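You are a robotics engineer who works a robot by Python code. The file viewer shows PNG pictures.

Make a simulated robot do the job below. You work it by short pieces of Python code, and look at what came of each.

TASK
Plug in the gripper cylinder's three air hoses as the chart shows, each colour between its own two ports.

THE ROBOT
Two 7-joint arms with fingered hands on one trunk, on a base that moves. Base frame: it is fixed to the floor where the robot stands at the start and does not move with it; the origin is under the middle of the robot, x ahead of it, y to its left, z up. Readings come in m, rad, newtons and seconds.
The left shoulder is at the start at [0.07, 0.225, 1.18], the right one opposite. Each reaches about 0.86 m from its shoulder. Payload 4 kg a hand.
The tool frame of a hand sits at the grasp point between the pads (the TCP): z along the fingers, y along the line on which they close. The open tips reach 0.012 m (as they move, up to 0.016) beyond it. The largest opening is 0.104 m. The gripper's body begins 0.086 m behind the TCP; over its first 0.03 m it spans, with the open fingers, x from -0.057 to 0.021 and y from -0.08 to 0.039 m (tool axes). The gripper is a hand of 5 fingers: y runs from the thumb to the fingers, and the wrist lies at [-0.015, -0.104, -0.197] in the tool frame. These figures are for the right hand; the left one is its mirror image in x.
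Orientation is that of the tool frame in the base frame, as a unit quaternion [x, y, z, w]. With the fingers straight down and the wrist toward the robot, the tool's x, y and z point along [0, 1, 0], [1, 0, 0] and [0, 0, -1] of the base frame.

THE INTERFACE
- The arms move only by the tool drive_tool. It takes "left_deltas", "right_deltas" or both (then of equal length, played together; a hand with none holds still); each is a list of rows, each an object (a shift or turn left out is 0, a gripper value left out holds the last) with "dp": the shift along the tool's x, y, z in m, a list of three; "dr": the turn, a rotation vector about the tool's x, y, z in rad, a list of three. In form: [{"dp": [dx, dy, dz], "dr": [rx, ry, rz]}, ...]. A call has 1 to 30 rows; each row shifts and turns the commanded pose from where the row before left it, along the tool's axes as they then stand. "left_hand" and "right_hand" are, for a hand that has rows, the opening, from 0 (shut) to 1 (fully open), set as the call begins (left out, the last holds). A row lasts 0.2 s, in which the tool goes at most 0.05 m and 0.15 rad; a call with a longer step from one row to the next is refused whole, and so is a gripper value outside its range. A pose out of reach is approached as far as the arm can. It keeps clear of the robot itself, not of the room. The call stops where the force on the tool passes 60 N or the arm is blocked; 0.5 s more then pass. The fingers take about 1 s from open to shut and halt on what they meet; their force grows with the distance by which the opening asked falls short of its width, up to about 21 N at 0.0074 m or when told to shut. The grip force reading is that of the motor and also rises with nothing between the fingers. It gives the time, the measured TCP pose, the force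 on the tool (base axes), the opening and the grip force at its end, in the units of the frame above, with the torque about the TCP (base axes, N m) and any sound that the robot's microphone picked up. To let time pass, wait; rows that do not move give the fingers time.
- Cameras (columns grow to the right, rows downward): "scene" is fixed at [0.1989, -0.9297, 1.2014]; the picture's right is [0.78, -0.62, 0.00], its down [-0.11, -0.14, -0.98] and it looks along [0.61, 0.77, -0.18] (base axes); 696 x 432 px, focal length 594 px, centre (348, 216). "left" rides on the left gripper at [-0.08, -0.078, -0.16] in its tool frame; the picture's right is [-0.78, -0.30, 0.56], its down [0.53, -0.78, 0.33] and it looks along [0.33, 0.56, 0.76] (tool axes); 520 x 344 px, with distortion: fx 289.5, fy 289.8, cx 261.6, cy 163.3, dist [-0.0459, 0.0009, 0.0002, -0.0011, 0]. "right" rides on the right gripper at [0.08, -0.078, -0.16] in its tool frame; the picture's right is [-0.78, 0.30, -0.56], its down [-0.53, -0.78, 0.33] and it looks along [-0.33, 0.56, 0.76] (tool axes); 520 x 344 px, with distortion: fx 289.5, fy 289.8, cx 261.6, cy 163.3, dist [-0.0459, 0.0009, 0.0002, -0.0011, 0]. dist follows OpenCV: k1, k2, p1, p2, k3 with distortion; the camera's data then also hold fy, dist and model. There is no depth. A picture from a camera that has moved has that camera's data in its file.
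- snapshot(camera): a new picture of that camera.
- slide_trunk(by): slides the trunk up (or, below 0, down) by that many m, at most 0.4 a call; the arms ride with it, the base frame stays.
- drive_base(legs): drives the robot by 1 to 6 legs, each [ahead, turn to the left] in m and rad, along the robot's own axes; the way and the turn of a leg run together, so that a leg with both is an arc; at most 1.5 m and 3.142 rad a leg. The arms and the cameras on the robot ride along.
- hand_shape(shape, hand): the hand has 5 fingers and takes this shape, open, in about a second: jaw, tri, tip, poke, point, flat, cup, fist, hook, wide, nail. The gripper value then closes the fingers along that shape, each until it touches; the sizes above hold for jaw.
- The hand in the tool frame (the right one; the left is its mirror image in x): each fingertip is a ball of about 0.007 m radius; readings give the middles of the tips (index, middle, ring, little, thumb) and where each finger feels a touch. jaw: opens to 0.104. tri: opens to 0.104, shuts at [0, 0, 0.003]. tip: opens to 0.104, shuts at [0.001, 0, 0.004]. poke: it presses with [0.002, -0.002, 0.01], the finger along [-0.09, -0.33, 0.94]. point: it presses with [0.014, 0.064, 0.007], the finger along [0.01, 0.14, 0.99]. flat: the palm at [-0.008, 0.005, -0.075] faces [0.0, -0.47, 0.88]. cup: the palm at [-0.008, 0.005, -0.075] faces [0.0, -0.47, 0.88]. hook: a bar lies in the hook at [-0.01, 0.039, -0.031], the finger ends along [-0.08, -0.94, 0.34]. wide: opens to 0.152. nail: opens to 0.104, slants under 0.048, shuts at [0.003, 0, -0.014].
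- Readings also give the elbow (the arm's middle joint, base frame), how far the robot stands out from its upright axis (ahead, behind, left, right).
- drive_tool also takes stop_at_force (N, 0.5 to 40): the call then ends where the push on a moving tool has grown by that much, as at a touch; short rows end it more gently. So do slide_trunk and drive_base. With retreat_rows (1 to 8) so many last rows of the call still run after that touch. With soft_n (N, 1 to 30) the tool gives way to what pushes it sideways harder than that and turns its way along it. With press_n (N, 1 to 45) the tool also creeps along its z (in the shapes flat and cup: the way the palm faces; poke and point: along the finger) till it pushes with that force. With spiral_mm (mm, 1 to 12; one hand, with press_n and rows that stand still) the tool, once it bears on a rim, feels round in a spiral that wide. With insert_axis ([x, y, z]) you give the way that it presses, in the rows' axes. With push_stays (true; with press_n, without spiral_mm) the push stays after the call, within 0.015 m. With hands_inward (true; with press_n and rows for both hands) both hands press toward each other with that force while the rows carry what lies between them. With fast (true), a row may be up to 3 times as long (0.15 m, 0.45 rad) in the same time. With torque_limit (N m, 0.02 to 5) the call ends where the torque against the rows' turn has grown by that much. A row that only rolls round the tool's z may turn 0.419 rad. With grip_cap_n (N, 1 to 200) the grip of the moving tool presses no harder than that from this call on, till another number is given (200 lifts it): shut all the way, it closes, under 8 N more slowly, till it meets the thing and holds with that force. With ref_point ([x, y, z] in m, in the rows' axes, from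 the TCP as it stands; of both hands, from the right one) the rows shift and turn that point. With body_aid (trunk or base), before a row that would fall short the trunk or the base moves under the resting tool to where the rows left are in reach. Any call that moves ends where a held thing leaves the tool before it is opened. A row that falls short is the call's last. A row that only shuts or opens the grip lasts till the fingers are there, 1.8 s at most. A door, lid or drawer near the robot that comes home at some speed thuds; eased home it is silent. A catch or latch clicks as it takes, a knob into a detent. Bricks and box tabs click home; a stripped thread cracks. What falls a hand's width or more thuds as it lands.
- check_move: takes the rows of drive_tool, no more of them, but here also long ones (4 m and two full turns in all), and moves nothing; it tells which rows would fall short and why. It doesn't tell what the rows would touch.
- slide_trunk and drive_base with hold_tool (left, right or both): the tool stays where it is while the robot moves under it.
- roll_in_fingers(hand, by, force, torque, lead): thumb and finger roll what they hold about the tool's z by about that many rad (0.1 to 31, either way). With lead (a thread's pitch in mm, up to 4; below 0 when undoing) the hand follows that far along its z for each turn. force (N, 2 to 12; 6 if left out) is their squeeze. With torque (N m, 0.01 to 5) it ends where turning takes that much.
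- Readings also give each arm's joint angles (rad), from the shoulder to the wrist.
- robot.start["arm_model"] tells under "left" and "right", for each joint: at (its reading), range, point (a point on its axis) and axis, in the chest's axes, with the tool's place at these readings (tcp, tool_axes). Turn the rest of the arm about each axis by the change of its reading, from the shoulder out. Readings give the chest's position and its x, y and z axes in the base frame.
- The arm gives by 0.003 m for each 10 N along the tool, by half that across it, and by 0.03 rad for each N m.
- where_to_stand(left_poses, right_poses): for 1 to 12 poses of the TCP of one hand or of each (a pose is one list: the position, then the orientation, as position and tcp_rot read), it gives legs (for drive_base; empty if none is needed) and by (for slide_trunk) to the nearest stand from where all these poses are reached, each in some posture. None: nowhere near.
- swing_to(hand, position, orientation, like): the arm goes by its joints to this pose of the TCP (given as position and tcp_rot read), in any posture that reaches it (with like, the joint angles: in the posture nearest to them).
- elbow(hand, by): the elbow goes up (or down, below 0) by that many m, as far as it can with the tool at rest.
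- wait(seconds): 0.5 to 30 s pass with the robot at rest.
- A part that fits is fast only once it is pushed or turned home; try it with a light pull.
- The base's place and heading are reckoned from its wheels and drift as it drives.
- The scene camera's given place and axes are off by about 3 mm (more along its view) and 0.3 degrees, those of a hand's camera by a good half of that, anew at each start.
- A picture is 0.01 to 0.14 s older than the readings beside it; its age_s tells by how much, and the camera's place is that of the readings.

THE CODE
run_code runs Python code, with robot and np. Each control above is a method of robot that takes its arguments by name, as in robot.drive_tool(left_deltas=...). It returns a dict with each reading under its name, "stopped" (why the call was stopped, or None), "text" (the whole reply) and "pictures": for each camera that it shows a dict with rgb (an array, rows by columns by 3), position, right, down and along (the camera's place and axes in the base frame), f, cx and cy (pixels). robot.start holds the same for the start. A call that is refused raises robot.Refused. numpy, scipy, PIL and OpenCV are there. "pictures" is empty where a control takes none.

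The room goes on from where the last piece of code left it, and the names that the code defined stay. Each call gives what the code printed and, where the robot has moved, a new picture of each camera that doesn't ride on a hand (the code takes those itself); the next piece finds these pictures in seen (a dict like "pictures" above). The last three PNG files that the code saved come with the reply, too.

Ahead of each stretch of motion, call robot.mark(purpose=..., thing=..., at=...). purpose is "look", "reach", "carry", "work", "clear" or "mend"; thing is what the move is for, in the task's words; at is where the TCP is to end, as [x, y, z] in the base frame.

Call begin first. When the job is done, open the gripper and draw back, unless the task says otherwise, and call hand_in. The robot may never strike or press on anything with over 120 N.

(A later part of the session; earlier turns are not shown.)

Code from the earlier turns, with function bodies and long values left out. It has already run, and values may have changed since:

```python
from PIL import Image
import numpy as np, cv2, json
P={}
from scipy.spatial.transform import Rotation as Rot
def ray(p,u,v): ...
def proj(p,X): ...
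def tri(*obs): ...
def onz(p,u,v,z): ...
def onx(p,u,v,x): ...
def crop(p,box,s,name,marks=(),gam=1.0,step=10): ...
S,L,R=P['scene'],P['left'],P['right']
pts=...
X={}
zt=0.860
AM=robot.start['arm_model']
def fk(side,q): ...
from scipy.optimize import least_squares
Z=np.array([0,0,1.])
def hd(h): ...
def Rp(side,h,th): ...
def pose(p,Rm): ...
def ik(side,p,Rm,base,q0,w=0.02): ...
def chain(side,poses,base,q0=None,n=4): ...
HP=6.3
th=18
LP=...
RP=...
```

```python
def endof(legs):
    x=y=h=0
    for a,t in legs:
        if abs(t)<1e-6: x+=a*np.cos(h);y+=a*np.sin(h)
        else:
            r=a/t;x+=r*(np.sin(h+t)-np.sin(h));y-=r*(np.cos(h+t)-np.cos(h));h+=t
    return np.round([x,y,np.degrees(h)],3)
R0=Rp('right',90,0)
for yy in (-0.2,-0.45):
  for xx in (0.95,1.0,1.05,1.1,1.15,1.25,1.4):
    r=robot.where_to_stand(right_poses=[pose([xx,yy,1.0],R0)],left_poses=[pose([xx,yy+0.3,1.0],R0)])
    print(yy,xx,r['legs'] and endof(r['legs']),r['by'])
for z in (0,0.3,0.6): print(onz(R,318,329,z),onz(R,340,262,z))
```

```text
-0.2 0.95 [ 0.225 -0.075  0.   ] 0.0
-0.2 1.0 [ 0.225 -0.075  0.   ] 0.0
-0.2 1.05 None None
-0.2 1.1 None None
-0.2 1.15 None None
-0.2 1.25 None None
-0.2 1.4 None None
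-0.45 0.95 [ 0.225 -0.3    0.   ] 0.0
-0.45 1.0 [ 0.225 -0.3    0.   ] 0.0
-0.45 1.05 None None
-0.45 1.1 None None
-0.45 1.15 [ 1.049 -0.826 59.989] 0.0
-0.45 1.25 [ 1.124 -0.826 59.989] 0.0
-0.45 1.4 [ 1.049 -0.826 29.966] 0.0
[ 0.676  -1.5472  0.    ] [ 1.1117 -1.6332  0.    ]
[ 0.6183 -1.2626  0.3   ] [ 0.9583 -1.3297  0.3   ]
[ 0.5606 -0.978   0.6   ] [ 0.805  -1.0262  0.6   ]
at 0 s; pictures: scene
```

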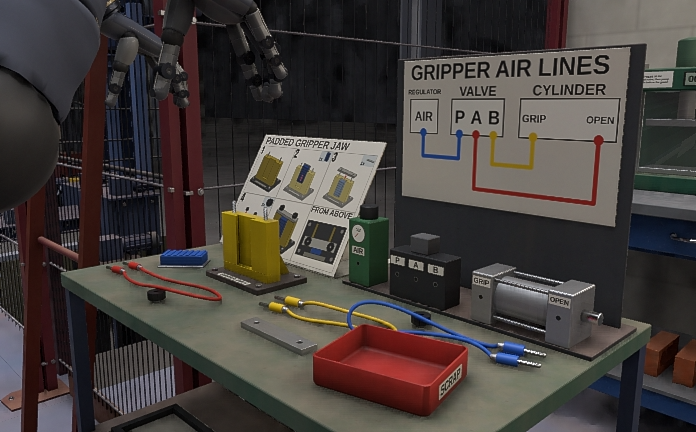

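```python
def ikm(side,p,Rm,base,q0):
    bx,by,bh,cz=base; Rb=Rot.from_euler('z',bh,degrees=True).as_matrix()
    pl=Rb.T@(np.array(p)-[bx,by,cz]);Rl=Rb.T@Rm
    rg=np.array(AM[side]['range'])
    def f(q):
        t,Rt,_,_=fk(side,q)
        m=np.minimum(q-rg[:,0],rg[:,1]-q)
        return np.r_[(t-pl)*30,3*Rot.from_matrix(Rt.T@Rl).as_rotvec(),0.05*np.exp(-m/0.2),0.003*(q-q0)]
    s=least_squares(f,q0,max_nfev=60)
    q=s.x;m=np.minimum(q-rg[:,0],rg[:,1]-q)
    return q,np.linalg.norm(s.fun[:3])/30,m.min(),int(m.argmin())
th=16
ALL=[('left','b1',[0.86,-0.457,0.872],Rp('left',-66,th),[1.3,0,-1.5,.9,-2.5,1.3,-1.2]),
('left','b2',[0.823,-0.474,0.872],Rp('left',-62,th),[1.3,0,-1.5,.9,-2.5,1.3,-1.2]),
('left','AIR',X['AIR']-0.05*hd(HP),Rp('left',HP,th),[1.4,0.3,-1.6,1.2,-2.1,1.9,-.3]),
('left','A',X['A']-0.02*hd(HP),Rp('left',HP,th),[1.4,0.3,-1.6,1.2,-2.1,1.9,-.3]),
('left','r2',[0.56,0.29,0.872],Rp('left',105,th),[1.9,1.0,-1.6,1.6,-1.2,1.9,1.5]),
('right','y2',[0.698,-0.115,0.872],Rp('right',105,th),[1,0,-1.2,1.5,-2.5,1.2,-2.1]),
('right','B',X['B']-0.02*hd(HP),Rp('right',HP,th),[1.3,0,-1.4,.9,-2.5,1.8,-.9]),
('right','OPEN',X['OPEN']-0.02*hd(HP),Rp('right',HP,th),[1.3,0,-1.4,.9,-2.5,1.8,-.9])]
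for base in [(0.23,-0.2,-12,1.18),(0.235,-0.25,-8,1.18),(0.235,-0.25,-8,1.26),(0.24,-0.3,0,1.18),(0.24,-0.3,0,1.26),(0.235,-0.25,0,1.22),(0.22,-0.1,0,1.22)]:
    print(base,' '.join('%s:%.2f(j%d)%s'%(n,o[2],o[3]+1,'' if o[1]<0.002 else '!') for s,n,p,Rm,q0 in ALL for o in [ikm(s,p,Rm,base,np.array(q0))]))
```

```text
(0.23, -0.2, -12, 1.18) b1:0.17(j2) b2:0.12(j2) AIR:0.34(j6) A:0.29(j6) r2:0.52(j6) y2:0.46(j5) B:0.11(j2) OPEN:0.56(j6)
(0.235, -0.25, -8, 1.18) b1:0.26(j2) b2:0.20(j2) AIR:0.35(j6) A:0.32(j6) r2:0.51(j6) y2:0.41(j2) B:0.08(j2) OPEN:0.51(j6)
(0.235, -0.25, -8, 1.26) b1:0.19(j2) b2:0.15(j2) AIR:0.39(j6) A:0.35(j6) r2:0.38(j6) y2:0.31(j5) B:-0.00(j2) OPEN:0.56(j2)
(0.24, -0.3, 0, 1.18) b1:0.22(j2) b2:0.18(j2) AIR:0.38(j6) A:0.32(j2) r2:0.18(j6) y2:0.41(j2) B:0.16(j2) OPEN:0.47(j6)
(0.24, -0.3, 0, 1.26) b1:0.17(j2) b2:0.13(j2) AIR:0.41(j6) A:0.30(j2) r2:0.36(j6) y2:0.31(j5) B:0.10(j2) OPEN:0.52(j6)
(0.235, -0.25, 0, 1.22) b1:-0.01(j2) b2:-0.03(j2) AIR:0.39(j6) A:0.15(j2) r2:0.28(j6) y2:0.34(j5) B:0.29(j2) OPEN:0.52(j6)
(0.22, -0.1, 0, 1.22) b1:-0.33(j2)! b2:-0.37(j2)! AIR:0.17(j2) A:-0.23(j2)! r2:0.36(j6) y2:0.29(j5) B:0.48(j6) OPEN:0.64(j5)
at 0 s; pictures: none, as the robot has not moved
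```

```python
def f(v): return endof2([[0.03,v[0]],[v[1],0],[0.12,v[2]]])-np.array([0.238,-0.28,np.radians(-3)])
def endof2(legs):
    x=y=h=0
    for a,t in legs:
        if abs(t)<1e-6: x+=a*np.cos(h);y+=a*np.sin(h)
        else:
            r=a/t;x+=r*(np.sin(h+t)-np.sin(h));y-=r*(np.cos(h+t)-np.cos(h));h+=t
    return np.array([x,y,h])
v=least_squares(f,[-1,.2,.95]).x;legs=[[0.03,float(v[0])],[float(v[1]),0.0],[0.12,float(v[2])]];print(legs)
robot.mark(purpose='reach',thing='yellow hose',at=[0.735,-0.105,0.87])
r=robot.drive_base(legs=legs);print(r['text'])
r=robot.hand_shape(shape='tip',hand='right');print(r['text']);last=r
def snap(c):
    global last
    r=robot.snapshot(camera=c);p=r['pictures'][c];return p
def save2(p,name,s=2,gam=0.85):
    a=(255*(p['rgb']/255.)**gam).astype(np.uint8);im=Image.fromarray(a);im.resize((im.width*s,im.height*s),Image.LANCZOS).save(name)
L1=snap('left');R1=snap('right');save2(L1,'a.png');save2(R1,'b.png')
```

```text
[[0.03, -1.057508009776506], [0.23528331287092416, 0.0], [0.12, 1.005148132216676]]
t: 7.4
left_position: [0.7974, -0.2782, 1.2001]
left_tcp_rot: [0.723, 0.691, 0.0, -0.001]
left_contact_force: [0.8, -0.5, 0.2]
left_torque: [0.02, 0.01, -0.03]
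left_opening: 0.1039
left_gripper_force: 0.1
left_shape: jaw
left_fingertips: [[-0.0066, 0.0583, 0.0036], [0.0105, 0.0598, 0.004], [0.0282, 0.0595, -0.0002], [0.0434, 0.0573, -0.0192], [-0.0005, -0.0592, 0.0026]]
left_joint angles: [1.826, 0.344, -1.222, 1.609, -1.937, 1.782, -1.983]
left_elbow: [0.6274, 0.0171, 1.2658]
right_position: [0.7178, -0.6389, 1.2089]
right_tcp_rot: [0.723, 0.691, -0.001, 0.0]
right_contact_force: [-1.0, 0.6, 0.4]
right_torque: [0.01, 0.0, 0.0]
right_opening: 0.1037
right_gripper_force: 0.0
right_shape: jaw
right_fingertips: [[0.0066, 0.0576, 0.0034], [-0.0109, 0.0593, 0.0034], [-0.0275, 0.0587, -0.0006], [-0.0428, 0.0571, -0.0187], [-0.0002, -0.0585, 0.0019]]
right_joint angles: [1.461, 1.033, -0.627, 1.883, -1.852, 1.918, -2.517]
right_elbow: [0.468, -0.7987, 1.1755]
trunk travel left (down, up): [-0.675, 0.265]
robot x, y, heading: [0.2402, -0.2848, -0.044]
stands out: [0.632, 0.27, 0.391, 0.582]
chest position: [0.2398, -0.2858, 1.1802]
chest axes: [[0.999, -0.0448, -0.0002], [0.0448, 0.999, -0.0002], [0.0002, 0.0002, 1.0]]
t: 8.3
left_position: [0.7971, -0.278, 1.1988]
left_tcp_rot: [0.723, 0.691, 0.0, -0.001]
left_contact_force: [-0.1, 0.8, 0.5]
left_torque: [-0.01, 0.01, 0.0]
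left_opening: 0.1039
left_gripper_force: 0.0
left_shape: jaw
left_fingertips: [[-0.0066, 0.0583, 0.0036], [0.0105, 0.0598, 0.004], [0.0282, 0.0595, -0.0002], [0.0434, 0.0573, -0.0192], [-0.0005, -0.0592, 0.0026]]
left_joint angles: [1.826, 0.346, -1.222, 1.609, -1.937, 1.782, -1.983]
left_elbow: [0.6274, 0.0171, 1.2658]
right_position: [0.7176, -0.6394, 1.2088]
right_tcp_rot: [0.723, 0.691, -0.001, 0.0]
right_contact_force: [-0.1, -0.6, -0.4]
right_torque: [0.01, -0.02, -0.02]
right_opening: 0.0977
right_gripper_force: 0.0
right_shape: tip
right_fingertips: [[-0.0005, 0.0577, 0.0021], [-0.0089, -0.0029, -0.0434], [-0.0242, -0.0075, -0.0498], [-0.0371, -0.0085, -0.0546], [-0.0002, -0.0585, 0.0019]]
right_joint angles: [1.461, 1.033, -0.627, 1.883, -1.852, 1.918, -2.517]
right_elbow: [0.468, -0.7987, 1.1755]
trunk travel left (down, up): [-0.675, 0.265]
robot x, y, heading: [0.2401, -0.2848, -0.044]
stands out: [0.632, 0.27, 0.391, 0.582]
chest position: [0.2396, -0.2863, 1.1802]
chest axes: [[0.999, -0.0451, -0.0001], [0.0451, 0.999, 0.0002], [0.0001, -0.0002, 1.0]]
at 8 s; pictures: scene, a.png, b.png
```

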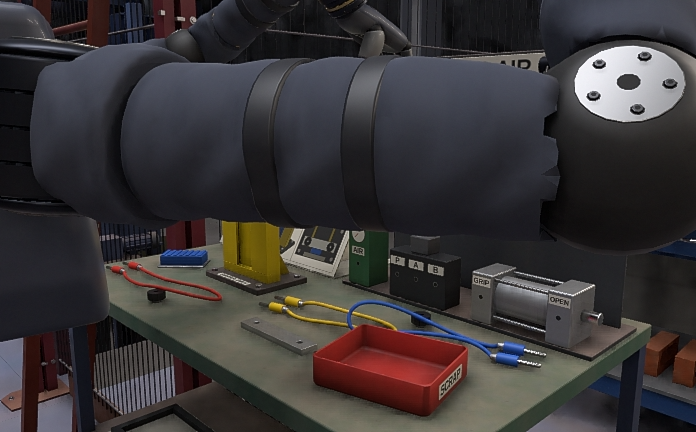

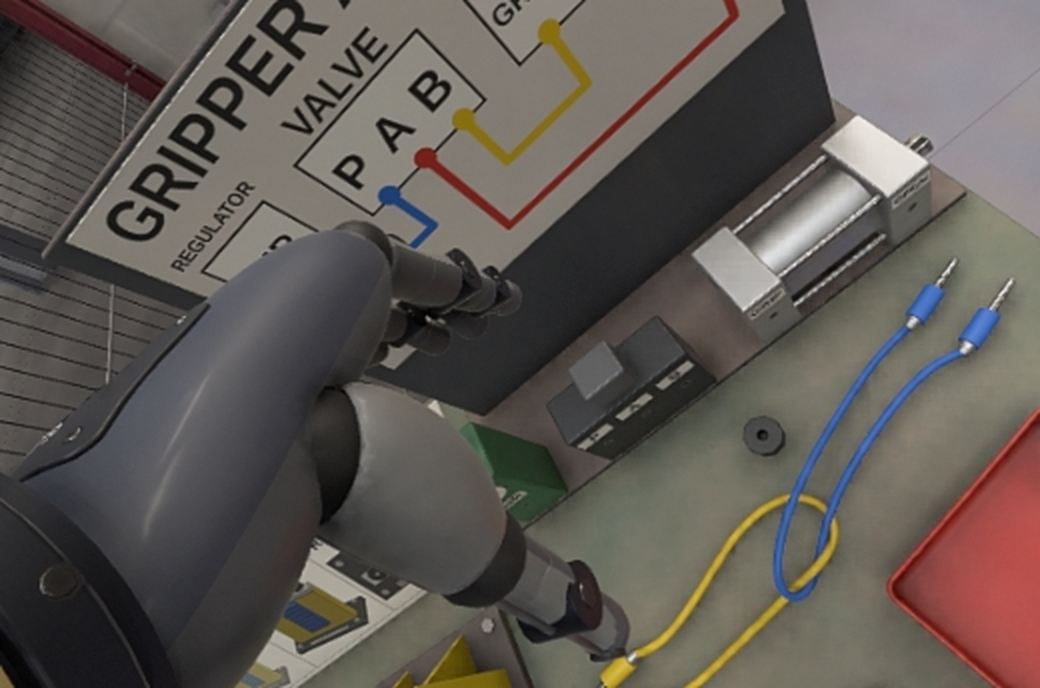

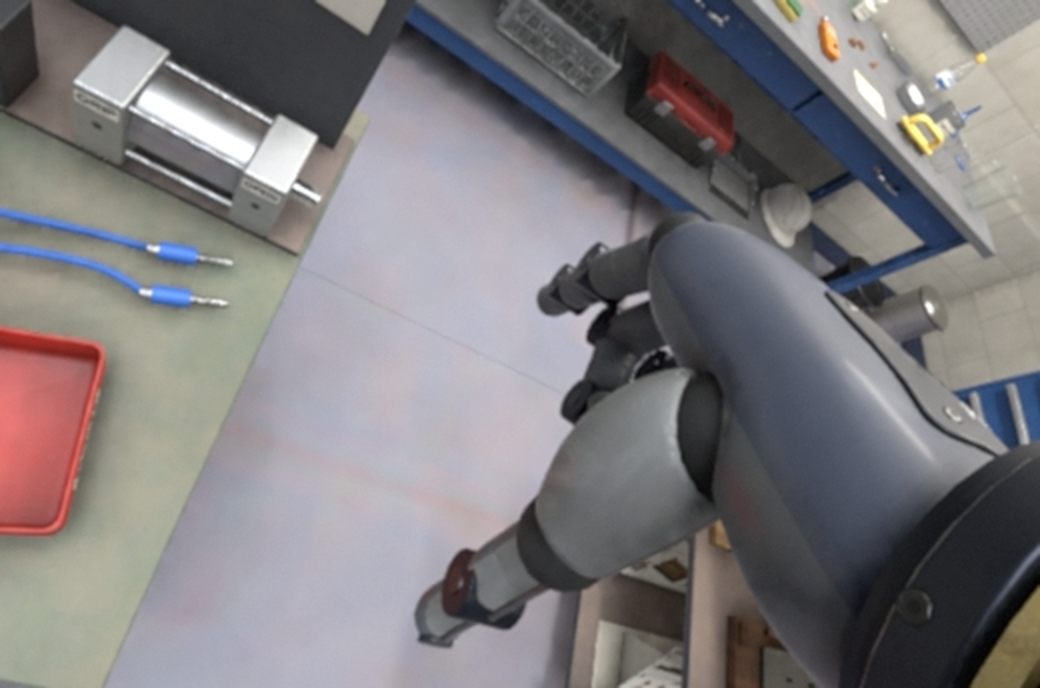

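```python
S1=seen['scene']
crop(L1,(330,50,520,200),7,'a.png',gam=0.8,marks=[proj(L1,X[k]) for k in ('GRIP','OPEN','B','b1collar','b2collar')])
crop(L1,(230,175,430,344),7,'b.png',gam=0.7,marks=[proj(L1,X[k]) for k in ('P','A','nut1','y1body','AIR')])
crop(R1,(0,5,180,165),7,'c.png',gam=0.9,marks=[proj(R1,X[k]) for k in ('GRIP','OPEN','b1collar','b2collar')])
```

```text
at 8 s; pictures: a.png, b.png, c.png
```

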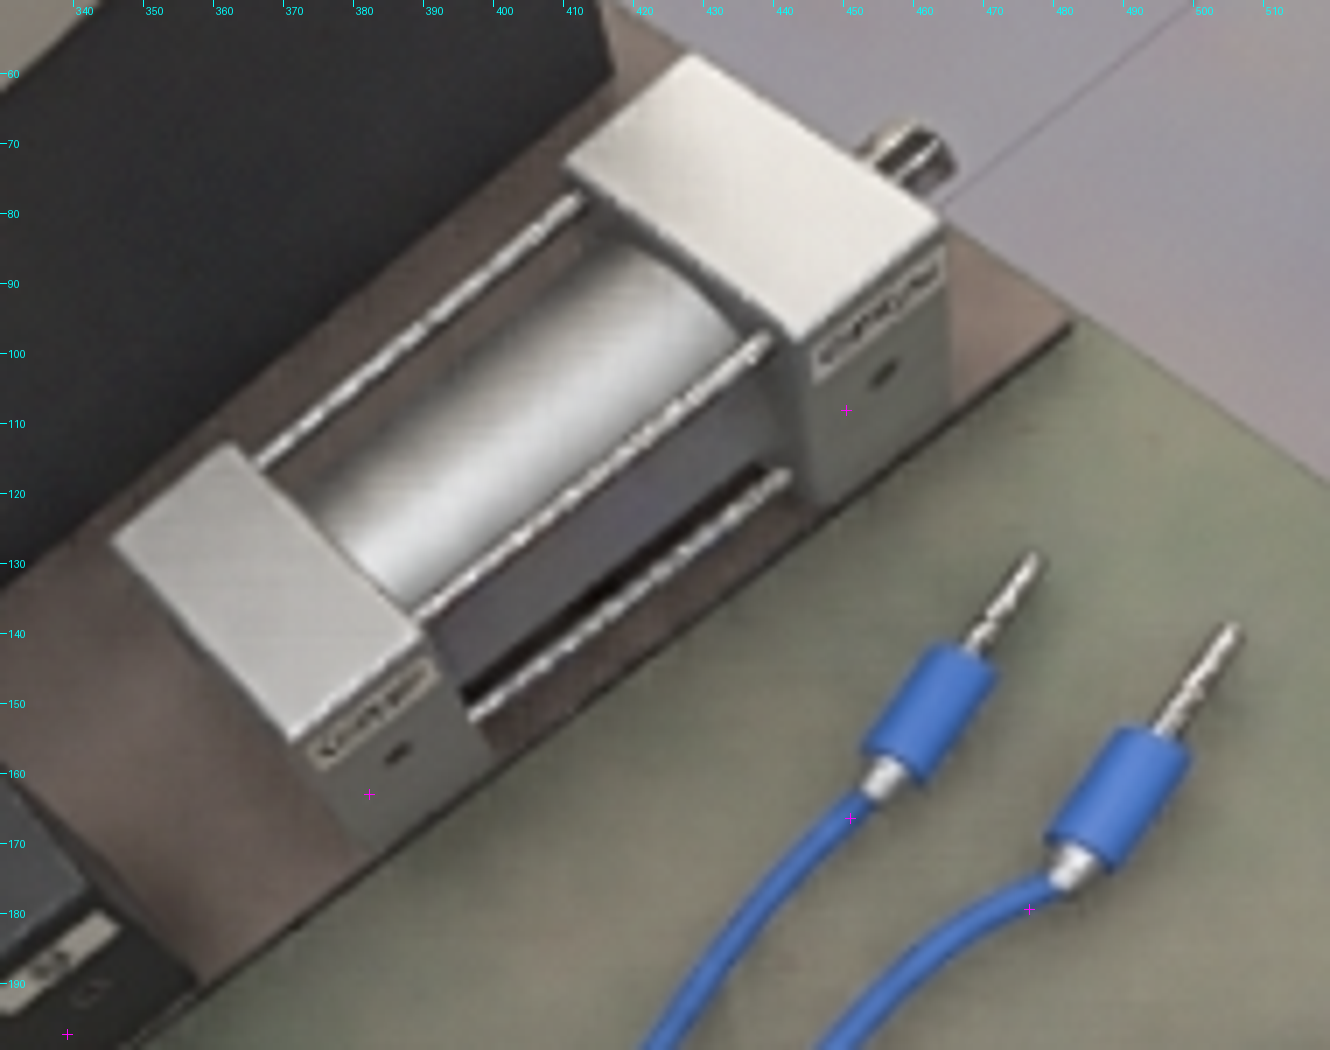

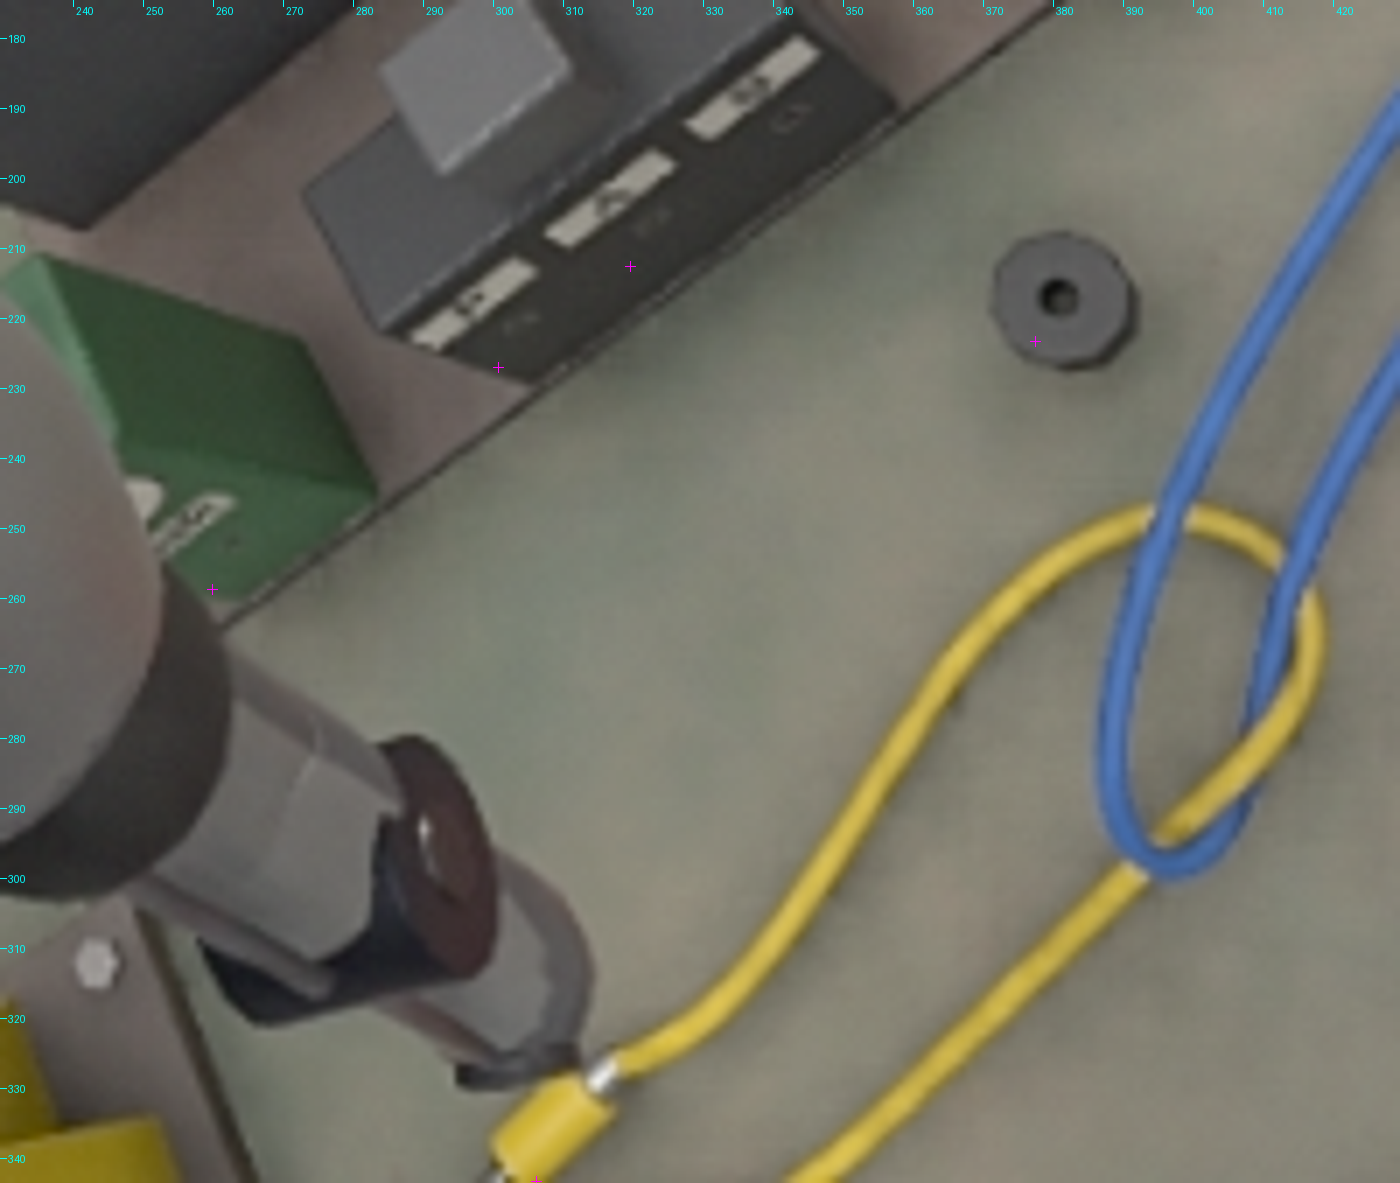

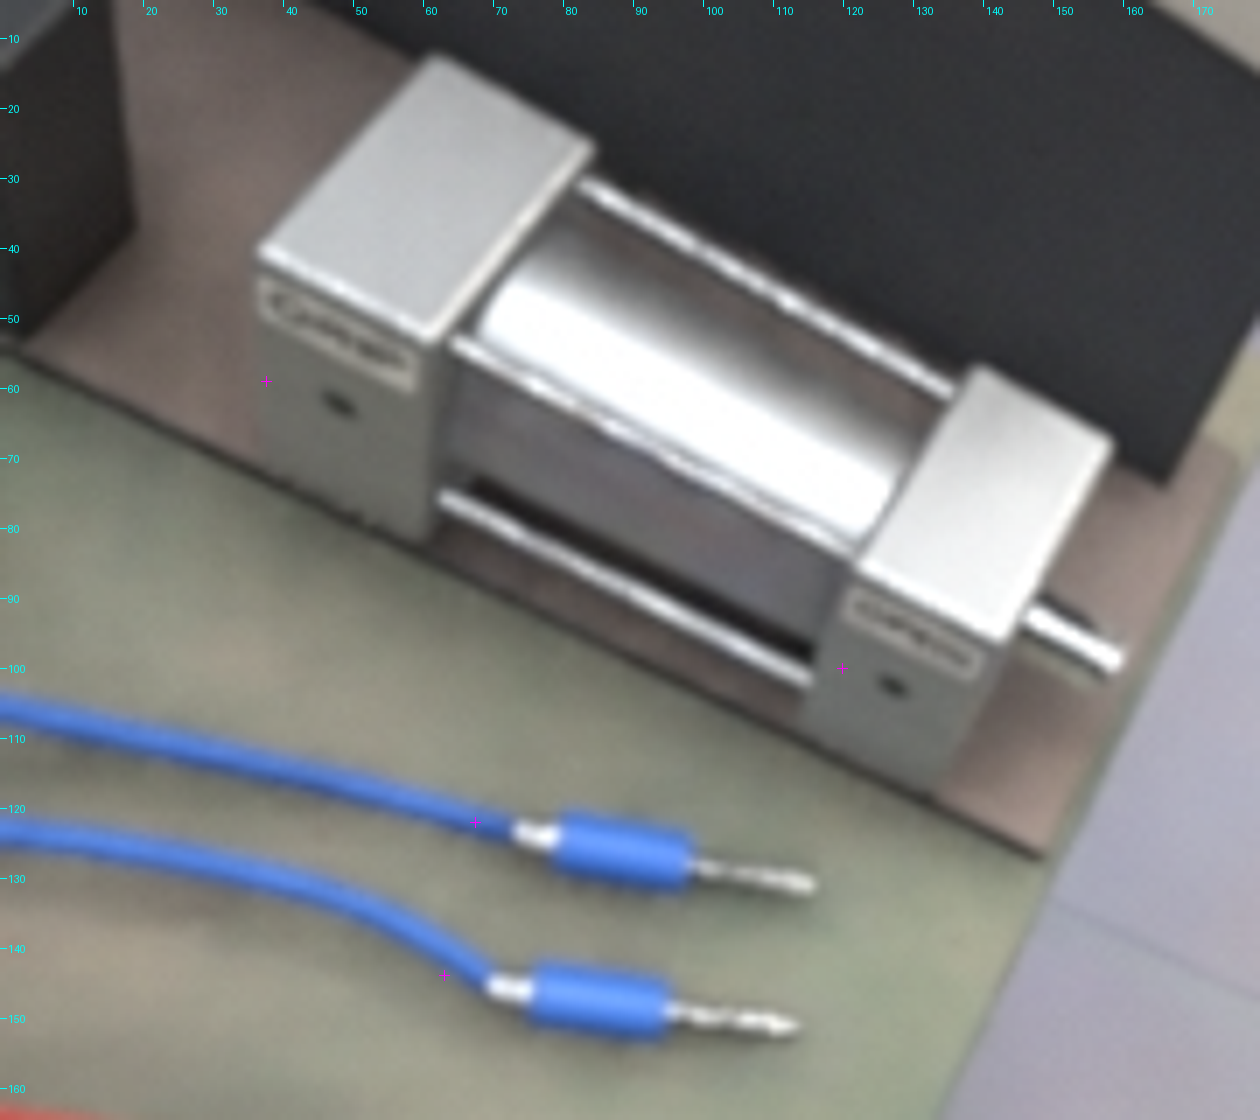

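```python
PIC={'S':(S,'scene',0),'L':(L,'left',0),'R':(R,'right',0),'L1':(L1,'left',1),'R1':(R1,'right',1)}
nm={id(S):'S',id(L):'L',id(R):'R'}
OBS={k:[(nm[id(p)],u,v) for p,u,v in o] for k,o in pts.items()}
def add(k,*o): OBS.setdefault(k,[]).extend(o)
add('GRIP',('L1',386.3,157.1),('R1',47.9,62.0));add('OPEN',('L1',455.7,103.0),('R1',127.0,102.3))
add('B',('L1',342.3,191.2));add('A',('L1',322.8,205.8));add('P',('L1',303.8,220.2));add('AIR',('L1',262.6,252.0))
add('nut1',('L1',380.6,216.8));add('y1body',('L1',308.3,336))
add('b1collar',('L1',455.6,161),('R1',76,123.6));add('b2collar',('L1',482.4,173.8),('R1',72.3,145.6))
add('b1tip',('S',546,354.3),('L1',478,128.2),('R1',116.3,130.8));add('b2tip',('S',540.7,364.8),('L1',506,138.3),('R1',113.8,151))
add('b1body',('S',513.3,348.3),('L1',462.3,151.7),('R1',88.3,126.2));add('b2body',('S',506.8,359.2),('L1',489.2,163.6),('R1',85,147.4))
add('plateR',('S',590.3,357.8),('L1',482.3,95.2),('R1',148.8,126.3))
add('cylc1',('S',472.3,271),('R',252.3,74.3),('L1',371,154.7),('R1',36.5,40))
add('cylc2',('S',572.8,294.5),('L1',463.8,80.7),('R1',142.7,95.7))
add('cylc3',('S',497,262.3),('R',260,54.2),('L1',345.5,126.6),('R1',61.8,12.3))
add('cylc4',('S',594.6,284.5),('R',311.3,92),('L1',428.5,57),('R1',158.6,68))
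add('valveFL',('S',390,249),('L',375.5,20),('R',182.5,23.5),('L1',283.7,221.3))
add('jawbolt',('S',296.5,275.5),('L',325.2,127),('R',66.8,8),('L1',243.3,312))
CAL={'left':np.zeros(6),'right':np.zeros(6),'scene':np.zeros(6),'se2':np.zeros(3)}
def fix(p,cam,fr=1,cal=None,extra=None):
    cal=cal or CAL
    A=np.column_stack([p['right'],p['down'],p['along']]);U,_,Vt=np.linalg.svd(A);A=U@Vt
    c=cal[cam] if extra is None else cal[cam]+extra
    o=np.array(p['position'])+A@c[:3];A=A@Rot.from_rotvec(c[3:]).as_matrix()
    if fr==0 or cam=='scene':
        s=cal['se2'];Rz=Rot.from_euler('z',s[2]).as_matrix();c0=np.array([0.24,-0.28,0]);o=Rz@(o-c0)+c0+[s[0],s[1],0];A=Rz@A
    q=dict(p);q.update(position=o,right=A[:,0],down=A[:,1],along=A[:,2]);return q
PORTS=['AIR','P','A','B','GRIP','OPEN']
def BA(verbose=True):
    global CAL,XW,EX
    keys=[k for k in OBS if len(OBS[k])>1];pk=list(PIC)
    F={n:fix(*PIC[n]) for n in pk}
    X0=np.array([tri(*[(F[o[0]],o[1],o[2]) for o in OBS[k]])[0] for k in keys])
    def un(v):
        cal={'left':v[:6],'right':v[6:12],'scene':v[12:18],'se2':v[18:21]}
        ex=v[21:21+6*len(pk)].reshape(-1,6);return cal,ex,v[21+6*len(pk):].reshape(-1,3)
    def res(v,rep=False):
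        cal,ex,XX=un(v);F={n:fix(*PIC[n],cal=cal,extra=ex[i]) for i,n in enumerate(pk)};r=[]
        for k,x in zip(keys,XX):
            for o in OBS[k]:
                e=proj(F[o[0]],x)-o[1:3];r+=list(e/(0.3 if k in PORTS else 0.5))
                if rep and np.abs(e).max()>0.8: print('  res',k,o[0],np.round(e,1))
        for c,a,b in (('left',.0018,.003),('right',.0018,.003),('scene',.004,.0052)): r+=list(cal[c][:3]/a)+list(cal[c][3:]/b)
        r+=list((ex[:,:3]/.0005).ravel())+list((ex[:,3:]/.001).ravel())
        Pp=np.array([XX[keys.index(k)] for k in PORTS]);r+=list((Pp[:,2]-Pp[:,2].mean())/.0002)
        r+=list((Pp[:,0]-np.polyval(np.polyfit(Pp[:,1],Pp[:,0],1),Pp[:,1]))/.0002)
        return np.array(r)
    v0=np.r_[CAL['left'],CAL['right'],CAL['scene'],CAL['se2'],np.zeros(6*len(pk)),X0.ravel()]
    s=least_squares(res,v0,loss='soft_l1',x_scale=0.001,max_nfev=30)
    CAL,ex,XX=un(s.x);XW=dict(zip(keys,XX));EX=dict(zip(pk,ex));res(s.x,True)
    Pp=np.array([XW[k] for k in PORTS]);print('face heading',-np.degrees(np.arctan(np.polyfit(Pp[:,1],Pp[:,0],1)[0])),CAL)
    for k in (keys if verbose else PORTS): print(k,XW[k])
BA()
```

```text
res jawcorner R [-1.5  1.4]
face heading 5.240215898529915 {'left': array([ 0.    ,  0.0004,  0.0017, -0.0004, -0.0005, -0.0021]), 'right': array([ 0.0017,  0.0007, -0.0031, -0.0013, -0.0001,  0.0017]), 'scene': array([ 0.0019,  0.0029,  0.0048, -0.0043,  0.003 ,  0.    ]), 'se2': array([ 0.0032, -0.0051, -0.0029])}
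AIR [ 0.8945 -0.0996  0.8999]
P [ 0.9036 -0.1975  0.8999]
A [ 0.9074 -0.2395  0.8998]
B [ 0.9112 -0.2813  0.8999]
GRIP [ 0.9193 -0.3698  0.8999]
OPEN [ 0.9311 -0.4975  0.8999]
y1tip [ 0.7323 -0.0642  0.8583]
y1body [ 0.7433 -0.1052  0.8598]
y2tip [ 0.6951 -0.0735  0.8568]
y2body [ 0.7049 -0.1152  0.8598]
nut1 [ 0.851  -0.3083  0.8697]
nut2 [0.5676 0.0659 0.8699]
r2tip [0.5604 0.3266 0.8582]
r1tip [0.5977 0.3351 0.8587]
barhole [ 0.6405 -0.1571  0.8608]
b1collar [ 0.8685 -0.4491  0.8603]
b2collar [ 0.8322 -0.4645  0.859 ]
platecorner [ 0.8917 -0.0566  0.8541]
jawcorner [ 0.7239 -0.0188  0.8524]
b1tip [ 0.8946 -0.5058  0.8576]
b2tip [ 0.8583 -0.5216  0.8586]
b1body [ 0.8761 -0.4657  0.8579]
b2body [ 0.8402 -0.4814  0.8572]
plateR [ 0.9375 -0.547   0.855 ]
cylc1 [ 0.9194 -0.3528  0.9367]
cylc2 [ 0.9353 -0.5149  0.9369]
cylc3 [ 0.9876 -0.3468  0.9381]
cylc4 [ 1.0037 -0.5091  0.9367]
valveFL [ 0.9036 -0.1793  0.9411]
jawbolt [0.8252 0.0035 0.865 ]
at 8 s; pictures: none, as the robot has not moved
```

```python
from scipy.interpolate import CubicSpline, PchipInterpolator
from scipy.spatial.transform import Slerp
HP=5.24;TH=15
def cur(side,r=None):
    r=r or last
    return np.array(r[side+'_position'],float),Rot.from_quat(r[side+'_tcp_rot']).as_matrix()
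def path(side,wps,n=None,v=0.042,w=0.125,ease=True,start=None):
    p0,R0=start or cur(side);Ps=[p0]+[np.array(a[0],float) for a in wps];Rs=[R0]
    for a in wps: Rs.append(Rs[-1] if a[1] is None else a[1])
    seg=[max(np.linalg.norm(Ps[i+1]-Ps[i])/v,Rot.from_matrix(Rs[i].T@Rs[i+1]).magnitude()/w,1e-3) for i in range(len(wps))]
    T=np.r_[0,np.cumsum(seg)];fp=PchipInterpolator(T,np.array(Ps));fr=Slerp(T,Rot.from_matrix(np.array(Rs)))
    N=n or int(np.ceil(T[-1]+(2 if ease else 0)))
    while True:
        sp=np.ones(N)
        if ease and N>=4: sp[0]=sp[-1]=0.35;sp[1]=sp[-2]=0.75
        tt=np.clip(np.r_[0,np.cumsum(sp)]/sp.sum()*T[-1],0,T[-1])
        pp=fp(tt);rr=fr(tt).as_matrix()
        rows=[{'dp':list(map(float,rr[i].T@(pp[i+1]-pp[i]))),'dr':list(map(float,Rot.from_matrix(rr[i].T@rr[i+1]).as_rotvec()))} for i in range(N)]
        if max(np.linalg.norm(x['dp']) for x in rows)<0.0495 and max(np.linalg.norm(x['dr']) for x in rows)<0.148: return rows
        N+=1
Z0={'dp':[0,0,0],'dr':[0,0,0]}
def show(r,sides=('left','right')):
    print('t',r['t'],'stopped',r['stopped'])
    for s in sides:
        print(s,'p',r[s+'_position'],'F',r[s+'_contact_force'],'T',r[s+'_torque'],'open',r[s+'_opening'],'grip',r[s+'_gripper_force'],'\n  q',r[s+'_joint angles'],'tips',r[s+'_fingertips'][0],r[s+'_fingertips'][4])
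    known=('position','tcp_rot','contact_force','torque','opening','gripper_force','shape','fingertips','joint angles','elbow')
    for l in r['text'].split('\n'):
        k=l.split(':')[0]
        if not (k in ('t','trunk travel left (down, up)','robot x, y, heading','stands out','chest position','chest axes') or any(k==s+'_'+x for s in('left','right') for x in known)): print('  >>',l)
def go(left=None,right=None,**kw):
    global last
    if left is not None and right is not None:
        n=max(len(left),len(right));left=left+[Z0]*(n-len(left));right=right+[Z0]*(n-len(right))
    if left is not None: kw['left_deltas']=left
    if right is not None: kw['right_deltas']=right
    last=robot.drive_tool(**kw);show(last,[s for s,x in(('left',left),('right',right)) if x is not None]);return last
def tipmid(side,r=None):
    r=r or last;t=np.array(r[side+'_fingertips']);return (t[0]+t[4])/2
Ry1=Rp('right',105,TH);g1=XW['y1body']-0.004*hd(105);g1[2]=0.858
lrows=path('left',[([0.72,0.08,1.2],None)])
rrows=path('right',[([0.72,-0.40,1.14],Rp('right',95,5)),(g1+[0,-0.03,0.11],Ry1),(g1+[0,0,0.055],Ry1)])
print(len(lrows),len(rrows))
print(robot.check_move(left_deltas=lrows+[Z0]*(len(rrows)-len(lrows)),right_deltas=rrows)['text'])
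```

```text
11 17
every row is in reach
left fingertips at the last pose, as now bent (base frame): [[0.777, 0.072, 1.197], [0.779, 0.089, 1.196], [0.781, 0.106, 1.2], [0.779, 0.121, 1.219], [0.661, 0.083, 1.198]]
right fingertips at the last pose, as now bent (base frame): [[0.801, -0.092, 0.912], [0.748, -0.128, 0.957], [0.748, -0.146, 0.961], [0.751, -0.159, 0.965], [0.687, -0.122, 0.912]]
at 11 s; pictures: scene
```

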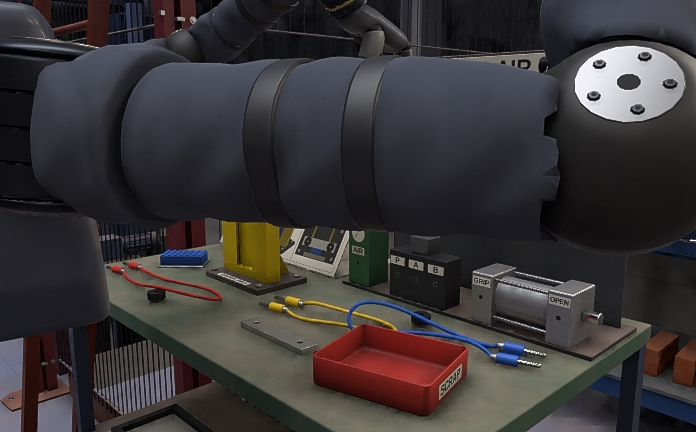

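```python
robot.mark(purpose='reach',thing='yellow hose plug',at=list(map(float,g1)))
go(left=lrows,right=rrows,right_hand=0.27)
R2=snap('right');L2=snap('left')
def fx(p,cam): return fix(p,cam,1)
F=fx(R2,'right');p,Rm=cur('right')
mk=[proj(F,XW[k]) for k in ('y1tip','y1body','y2tip','y2body','barhole','jawcorner')]+[proj(F,p+Rm@np.array(last['right_fingertips'][i])) for i in (0,4)]
crop(R2,(0,0,520,344),2,'a.png',marks=mk,step=50);crop(R2,(180,130,340,290),7,'b.png',marks=mk);save2(L2,'c.png')
print(np.array(mk))
```

```text
t 14.4 stopped None
left p [0.7198, 0.081, 1.1998] F [-0.1, 0.0, -0.2] T [0.0, -0.02, 0.03] open 0.1039 grip 0.1 
  q [1.765, 1.342, -1.049, 1.909, -1.639, 1.679, -2.604] tips [-0.0066, 0.0583, 0.0036] [-0.0005, -0.0592, 0.0026]
right p [0.7455, -0.1067, 0.9129] F [0.5, 0.2, -0.6] T [-0.01, 0.04, -0.02] open 0.0284 grip 0.2 
  q [1.253, -0.007, -1.471, 1.552, -2.445, 1.236, -1.761] tips [-0.0003, 0.0197, 0.0039] [-0.0006, -0.0222, 0.0031]
  >> left joints allow a turn about the tool's z of: [0.349, -2.094]
  >> right joints allow a turn about the tool's z of: [0.873, -0.873]
[[183.994  212.2605]
 [232.468  232.9029]
 [160.4545 257.6594]
 [213.7114 280.9624]
 [205.128  408.7401]
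 [132.7355 187.3055]
 [262.1011 188.4619]
 [243.8401 242.7398]]
at 14 s; pictures: scene, a.png, b.png, c.png
```

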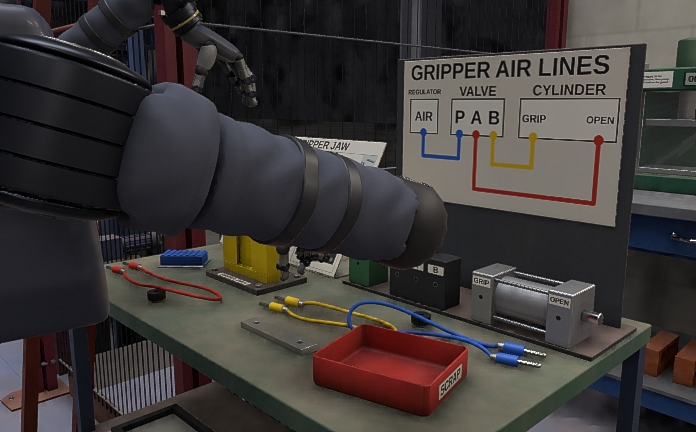

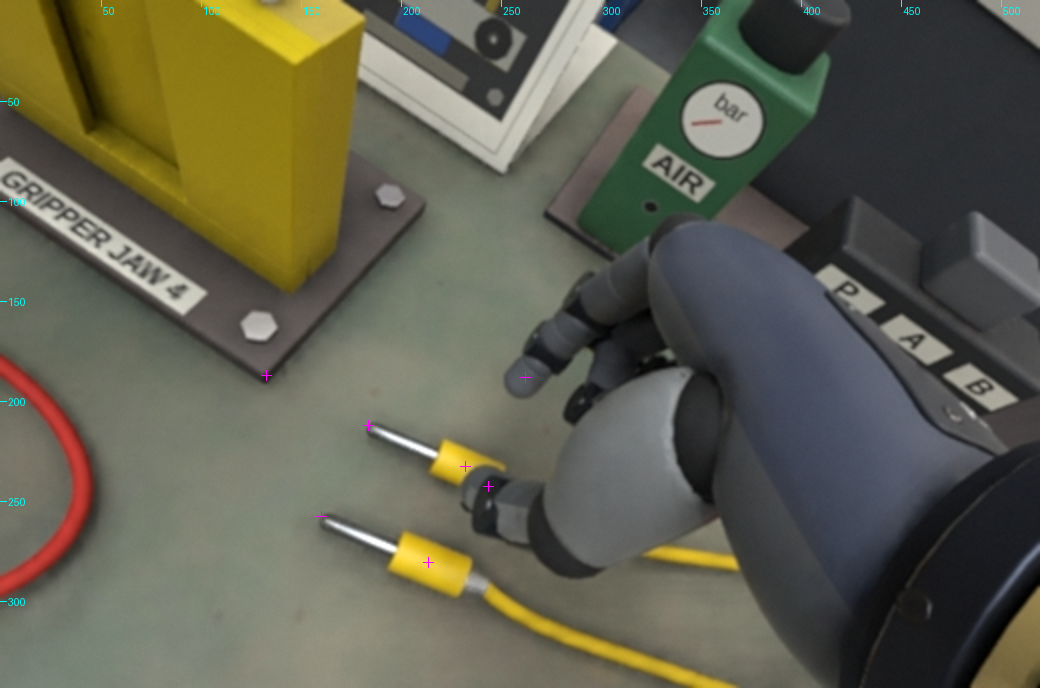

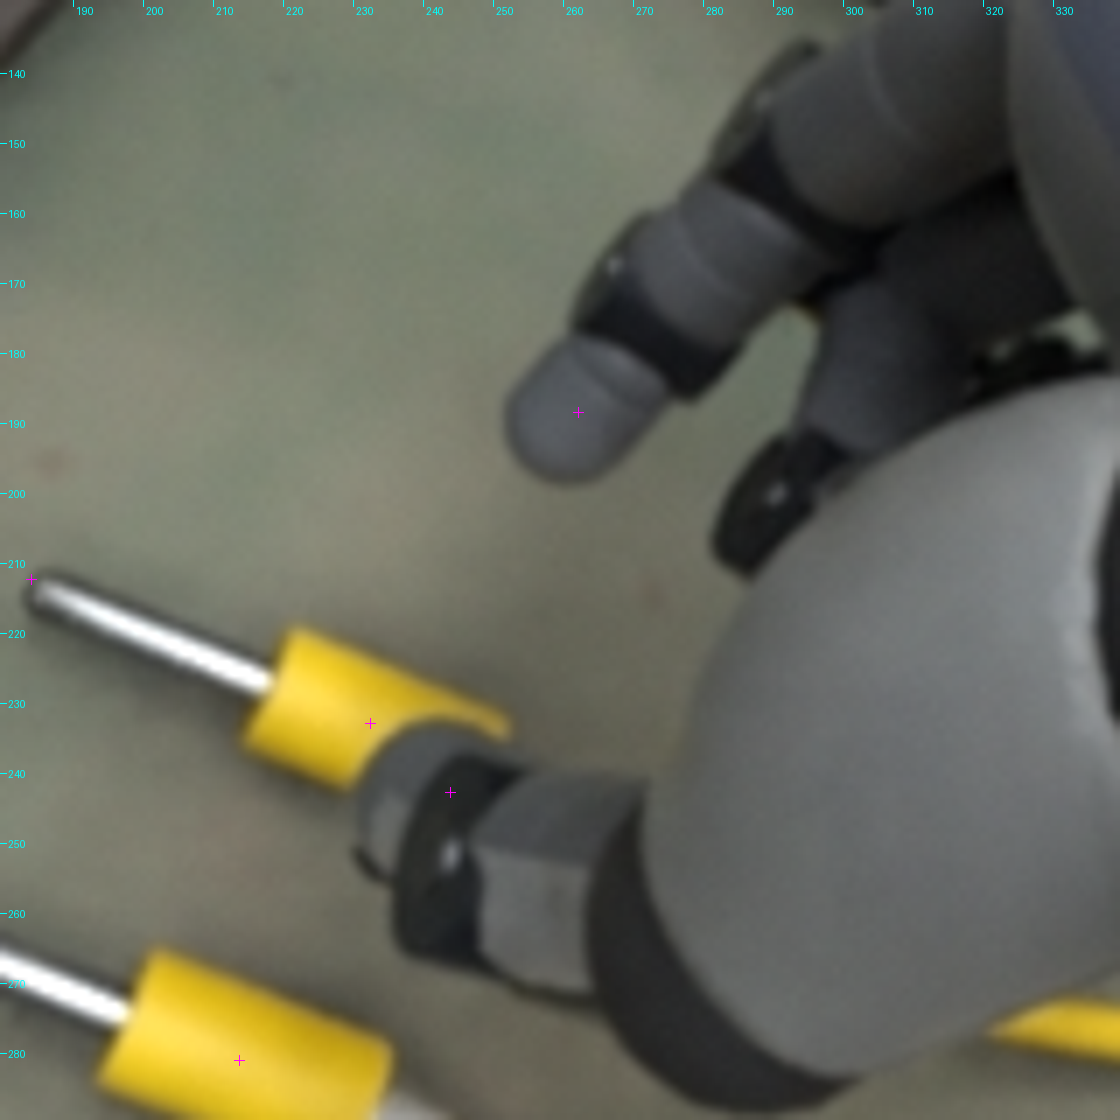

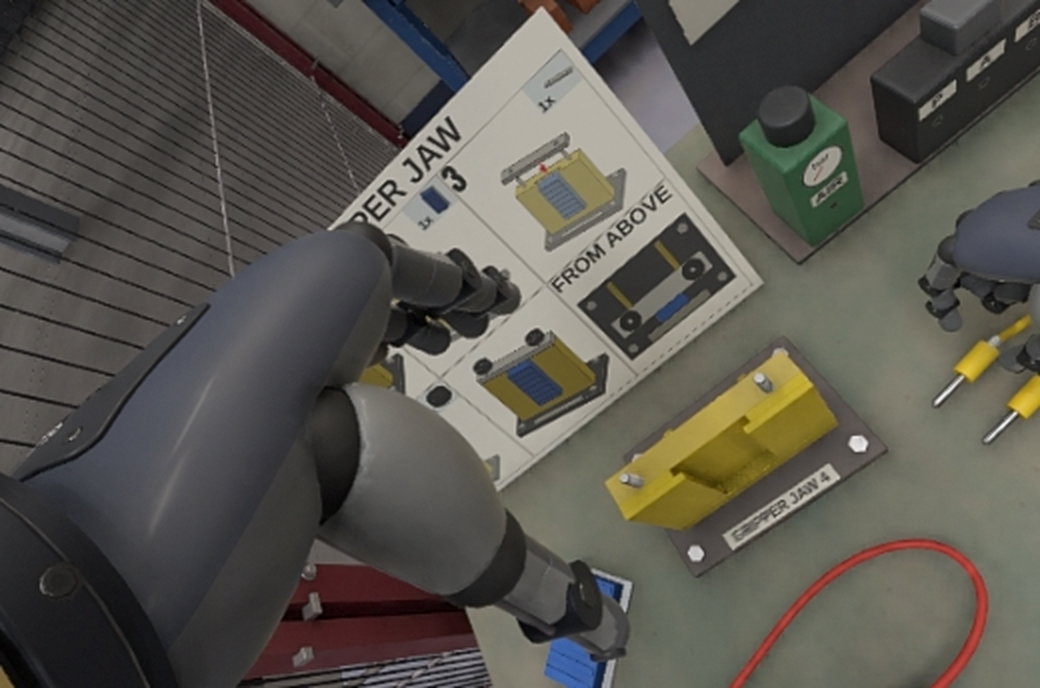

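```python
mk=[proj(F,XW[k]) for k in ('AIR','platecorner','jawbolt')]
crop(R2,(150,205,260,305),11,'a.png');crop(R2,(170,70,350,130),7,'b.png',marks=mk,gam=0.7)
F2=fx(L2,'left');crop(L2,(390,40,520,230),6,'c.png',marks=[proj(F2,XW[k]) for k in ('AIR','P','A','platecorner','y1tip','y2tip','y1body','jawcorner')],gam=0.7)
```

```text
at 14 s; pictures: a.png, b.png, c.png
```

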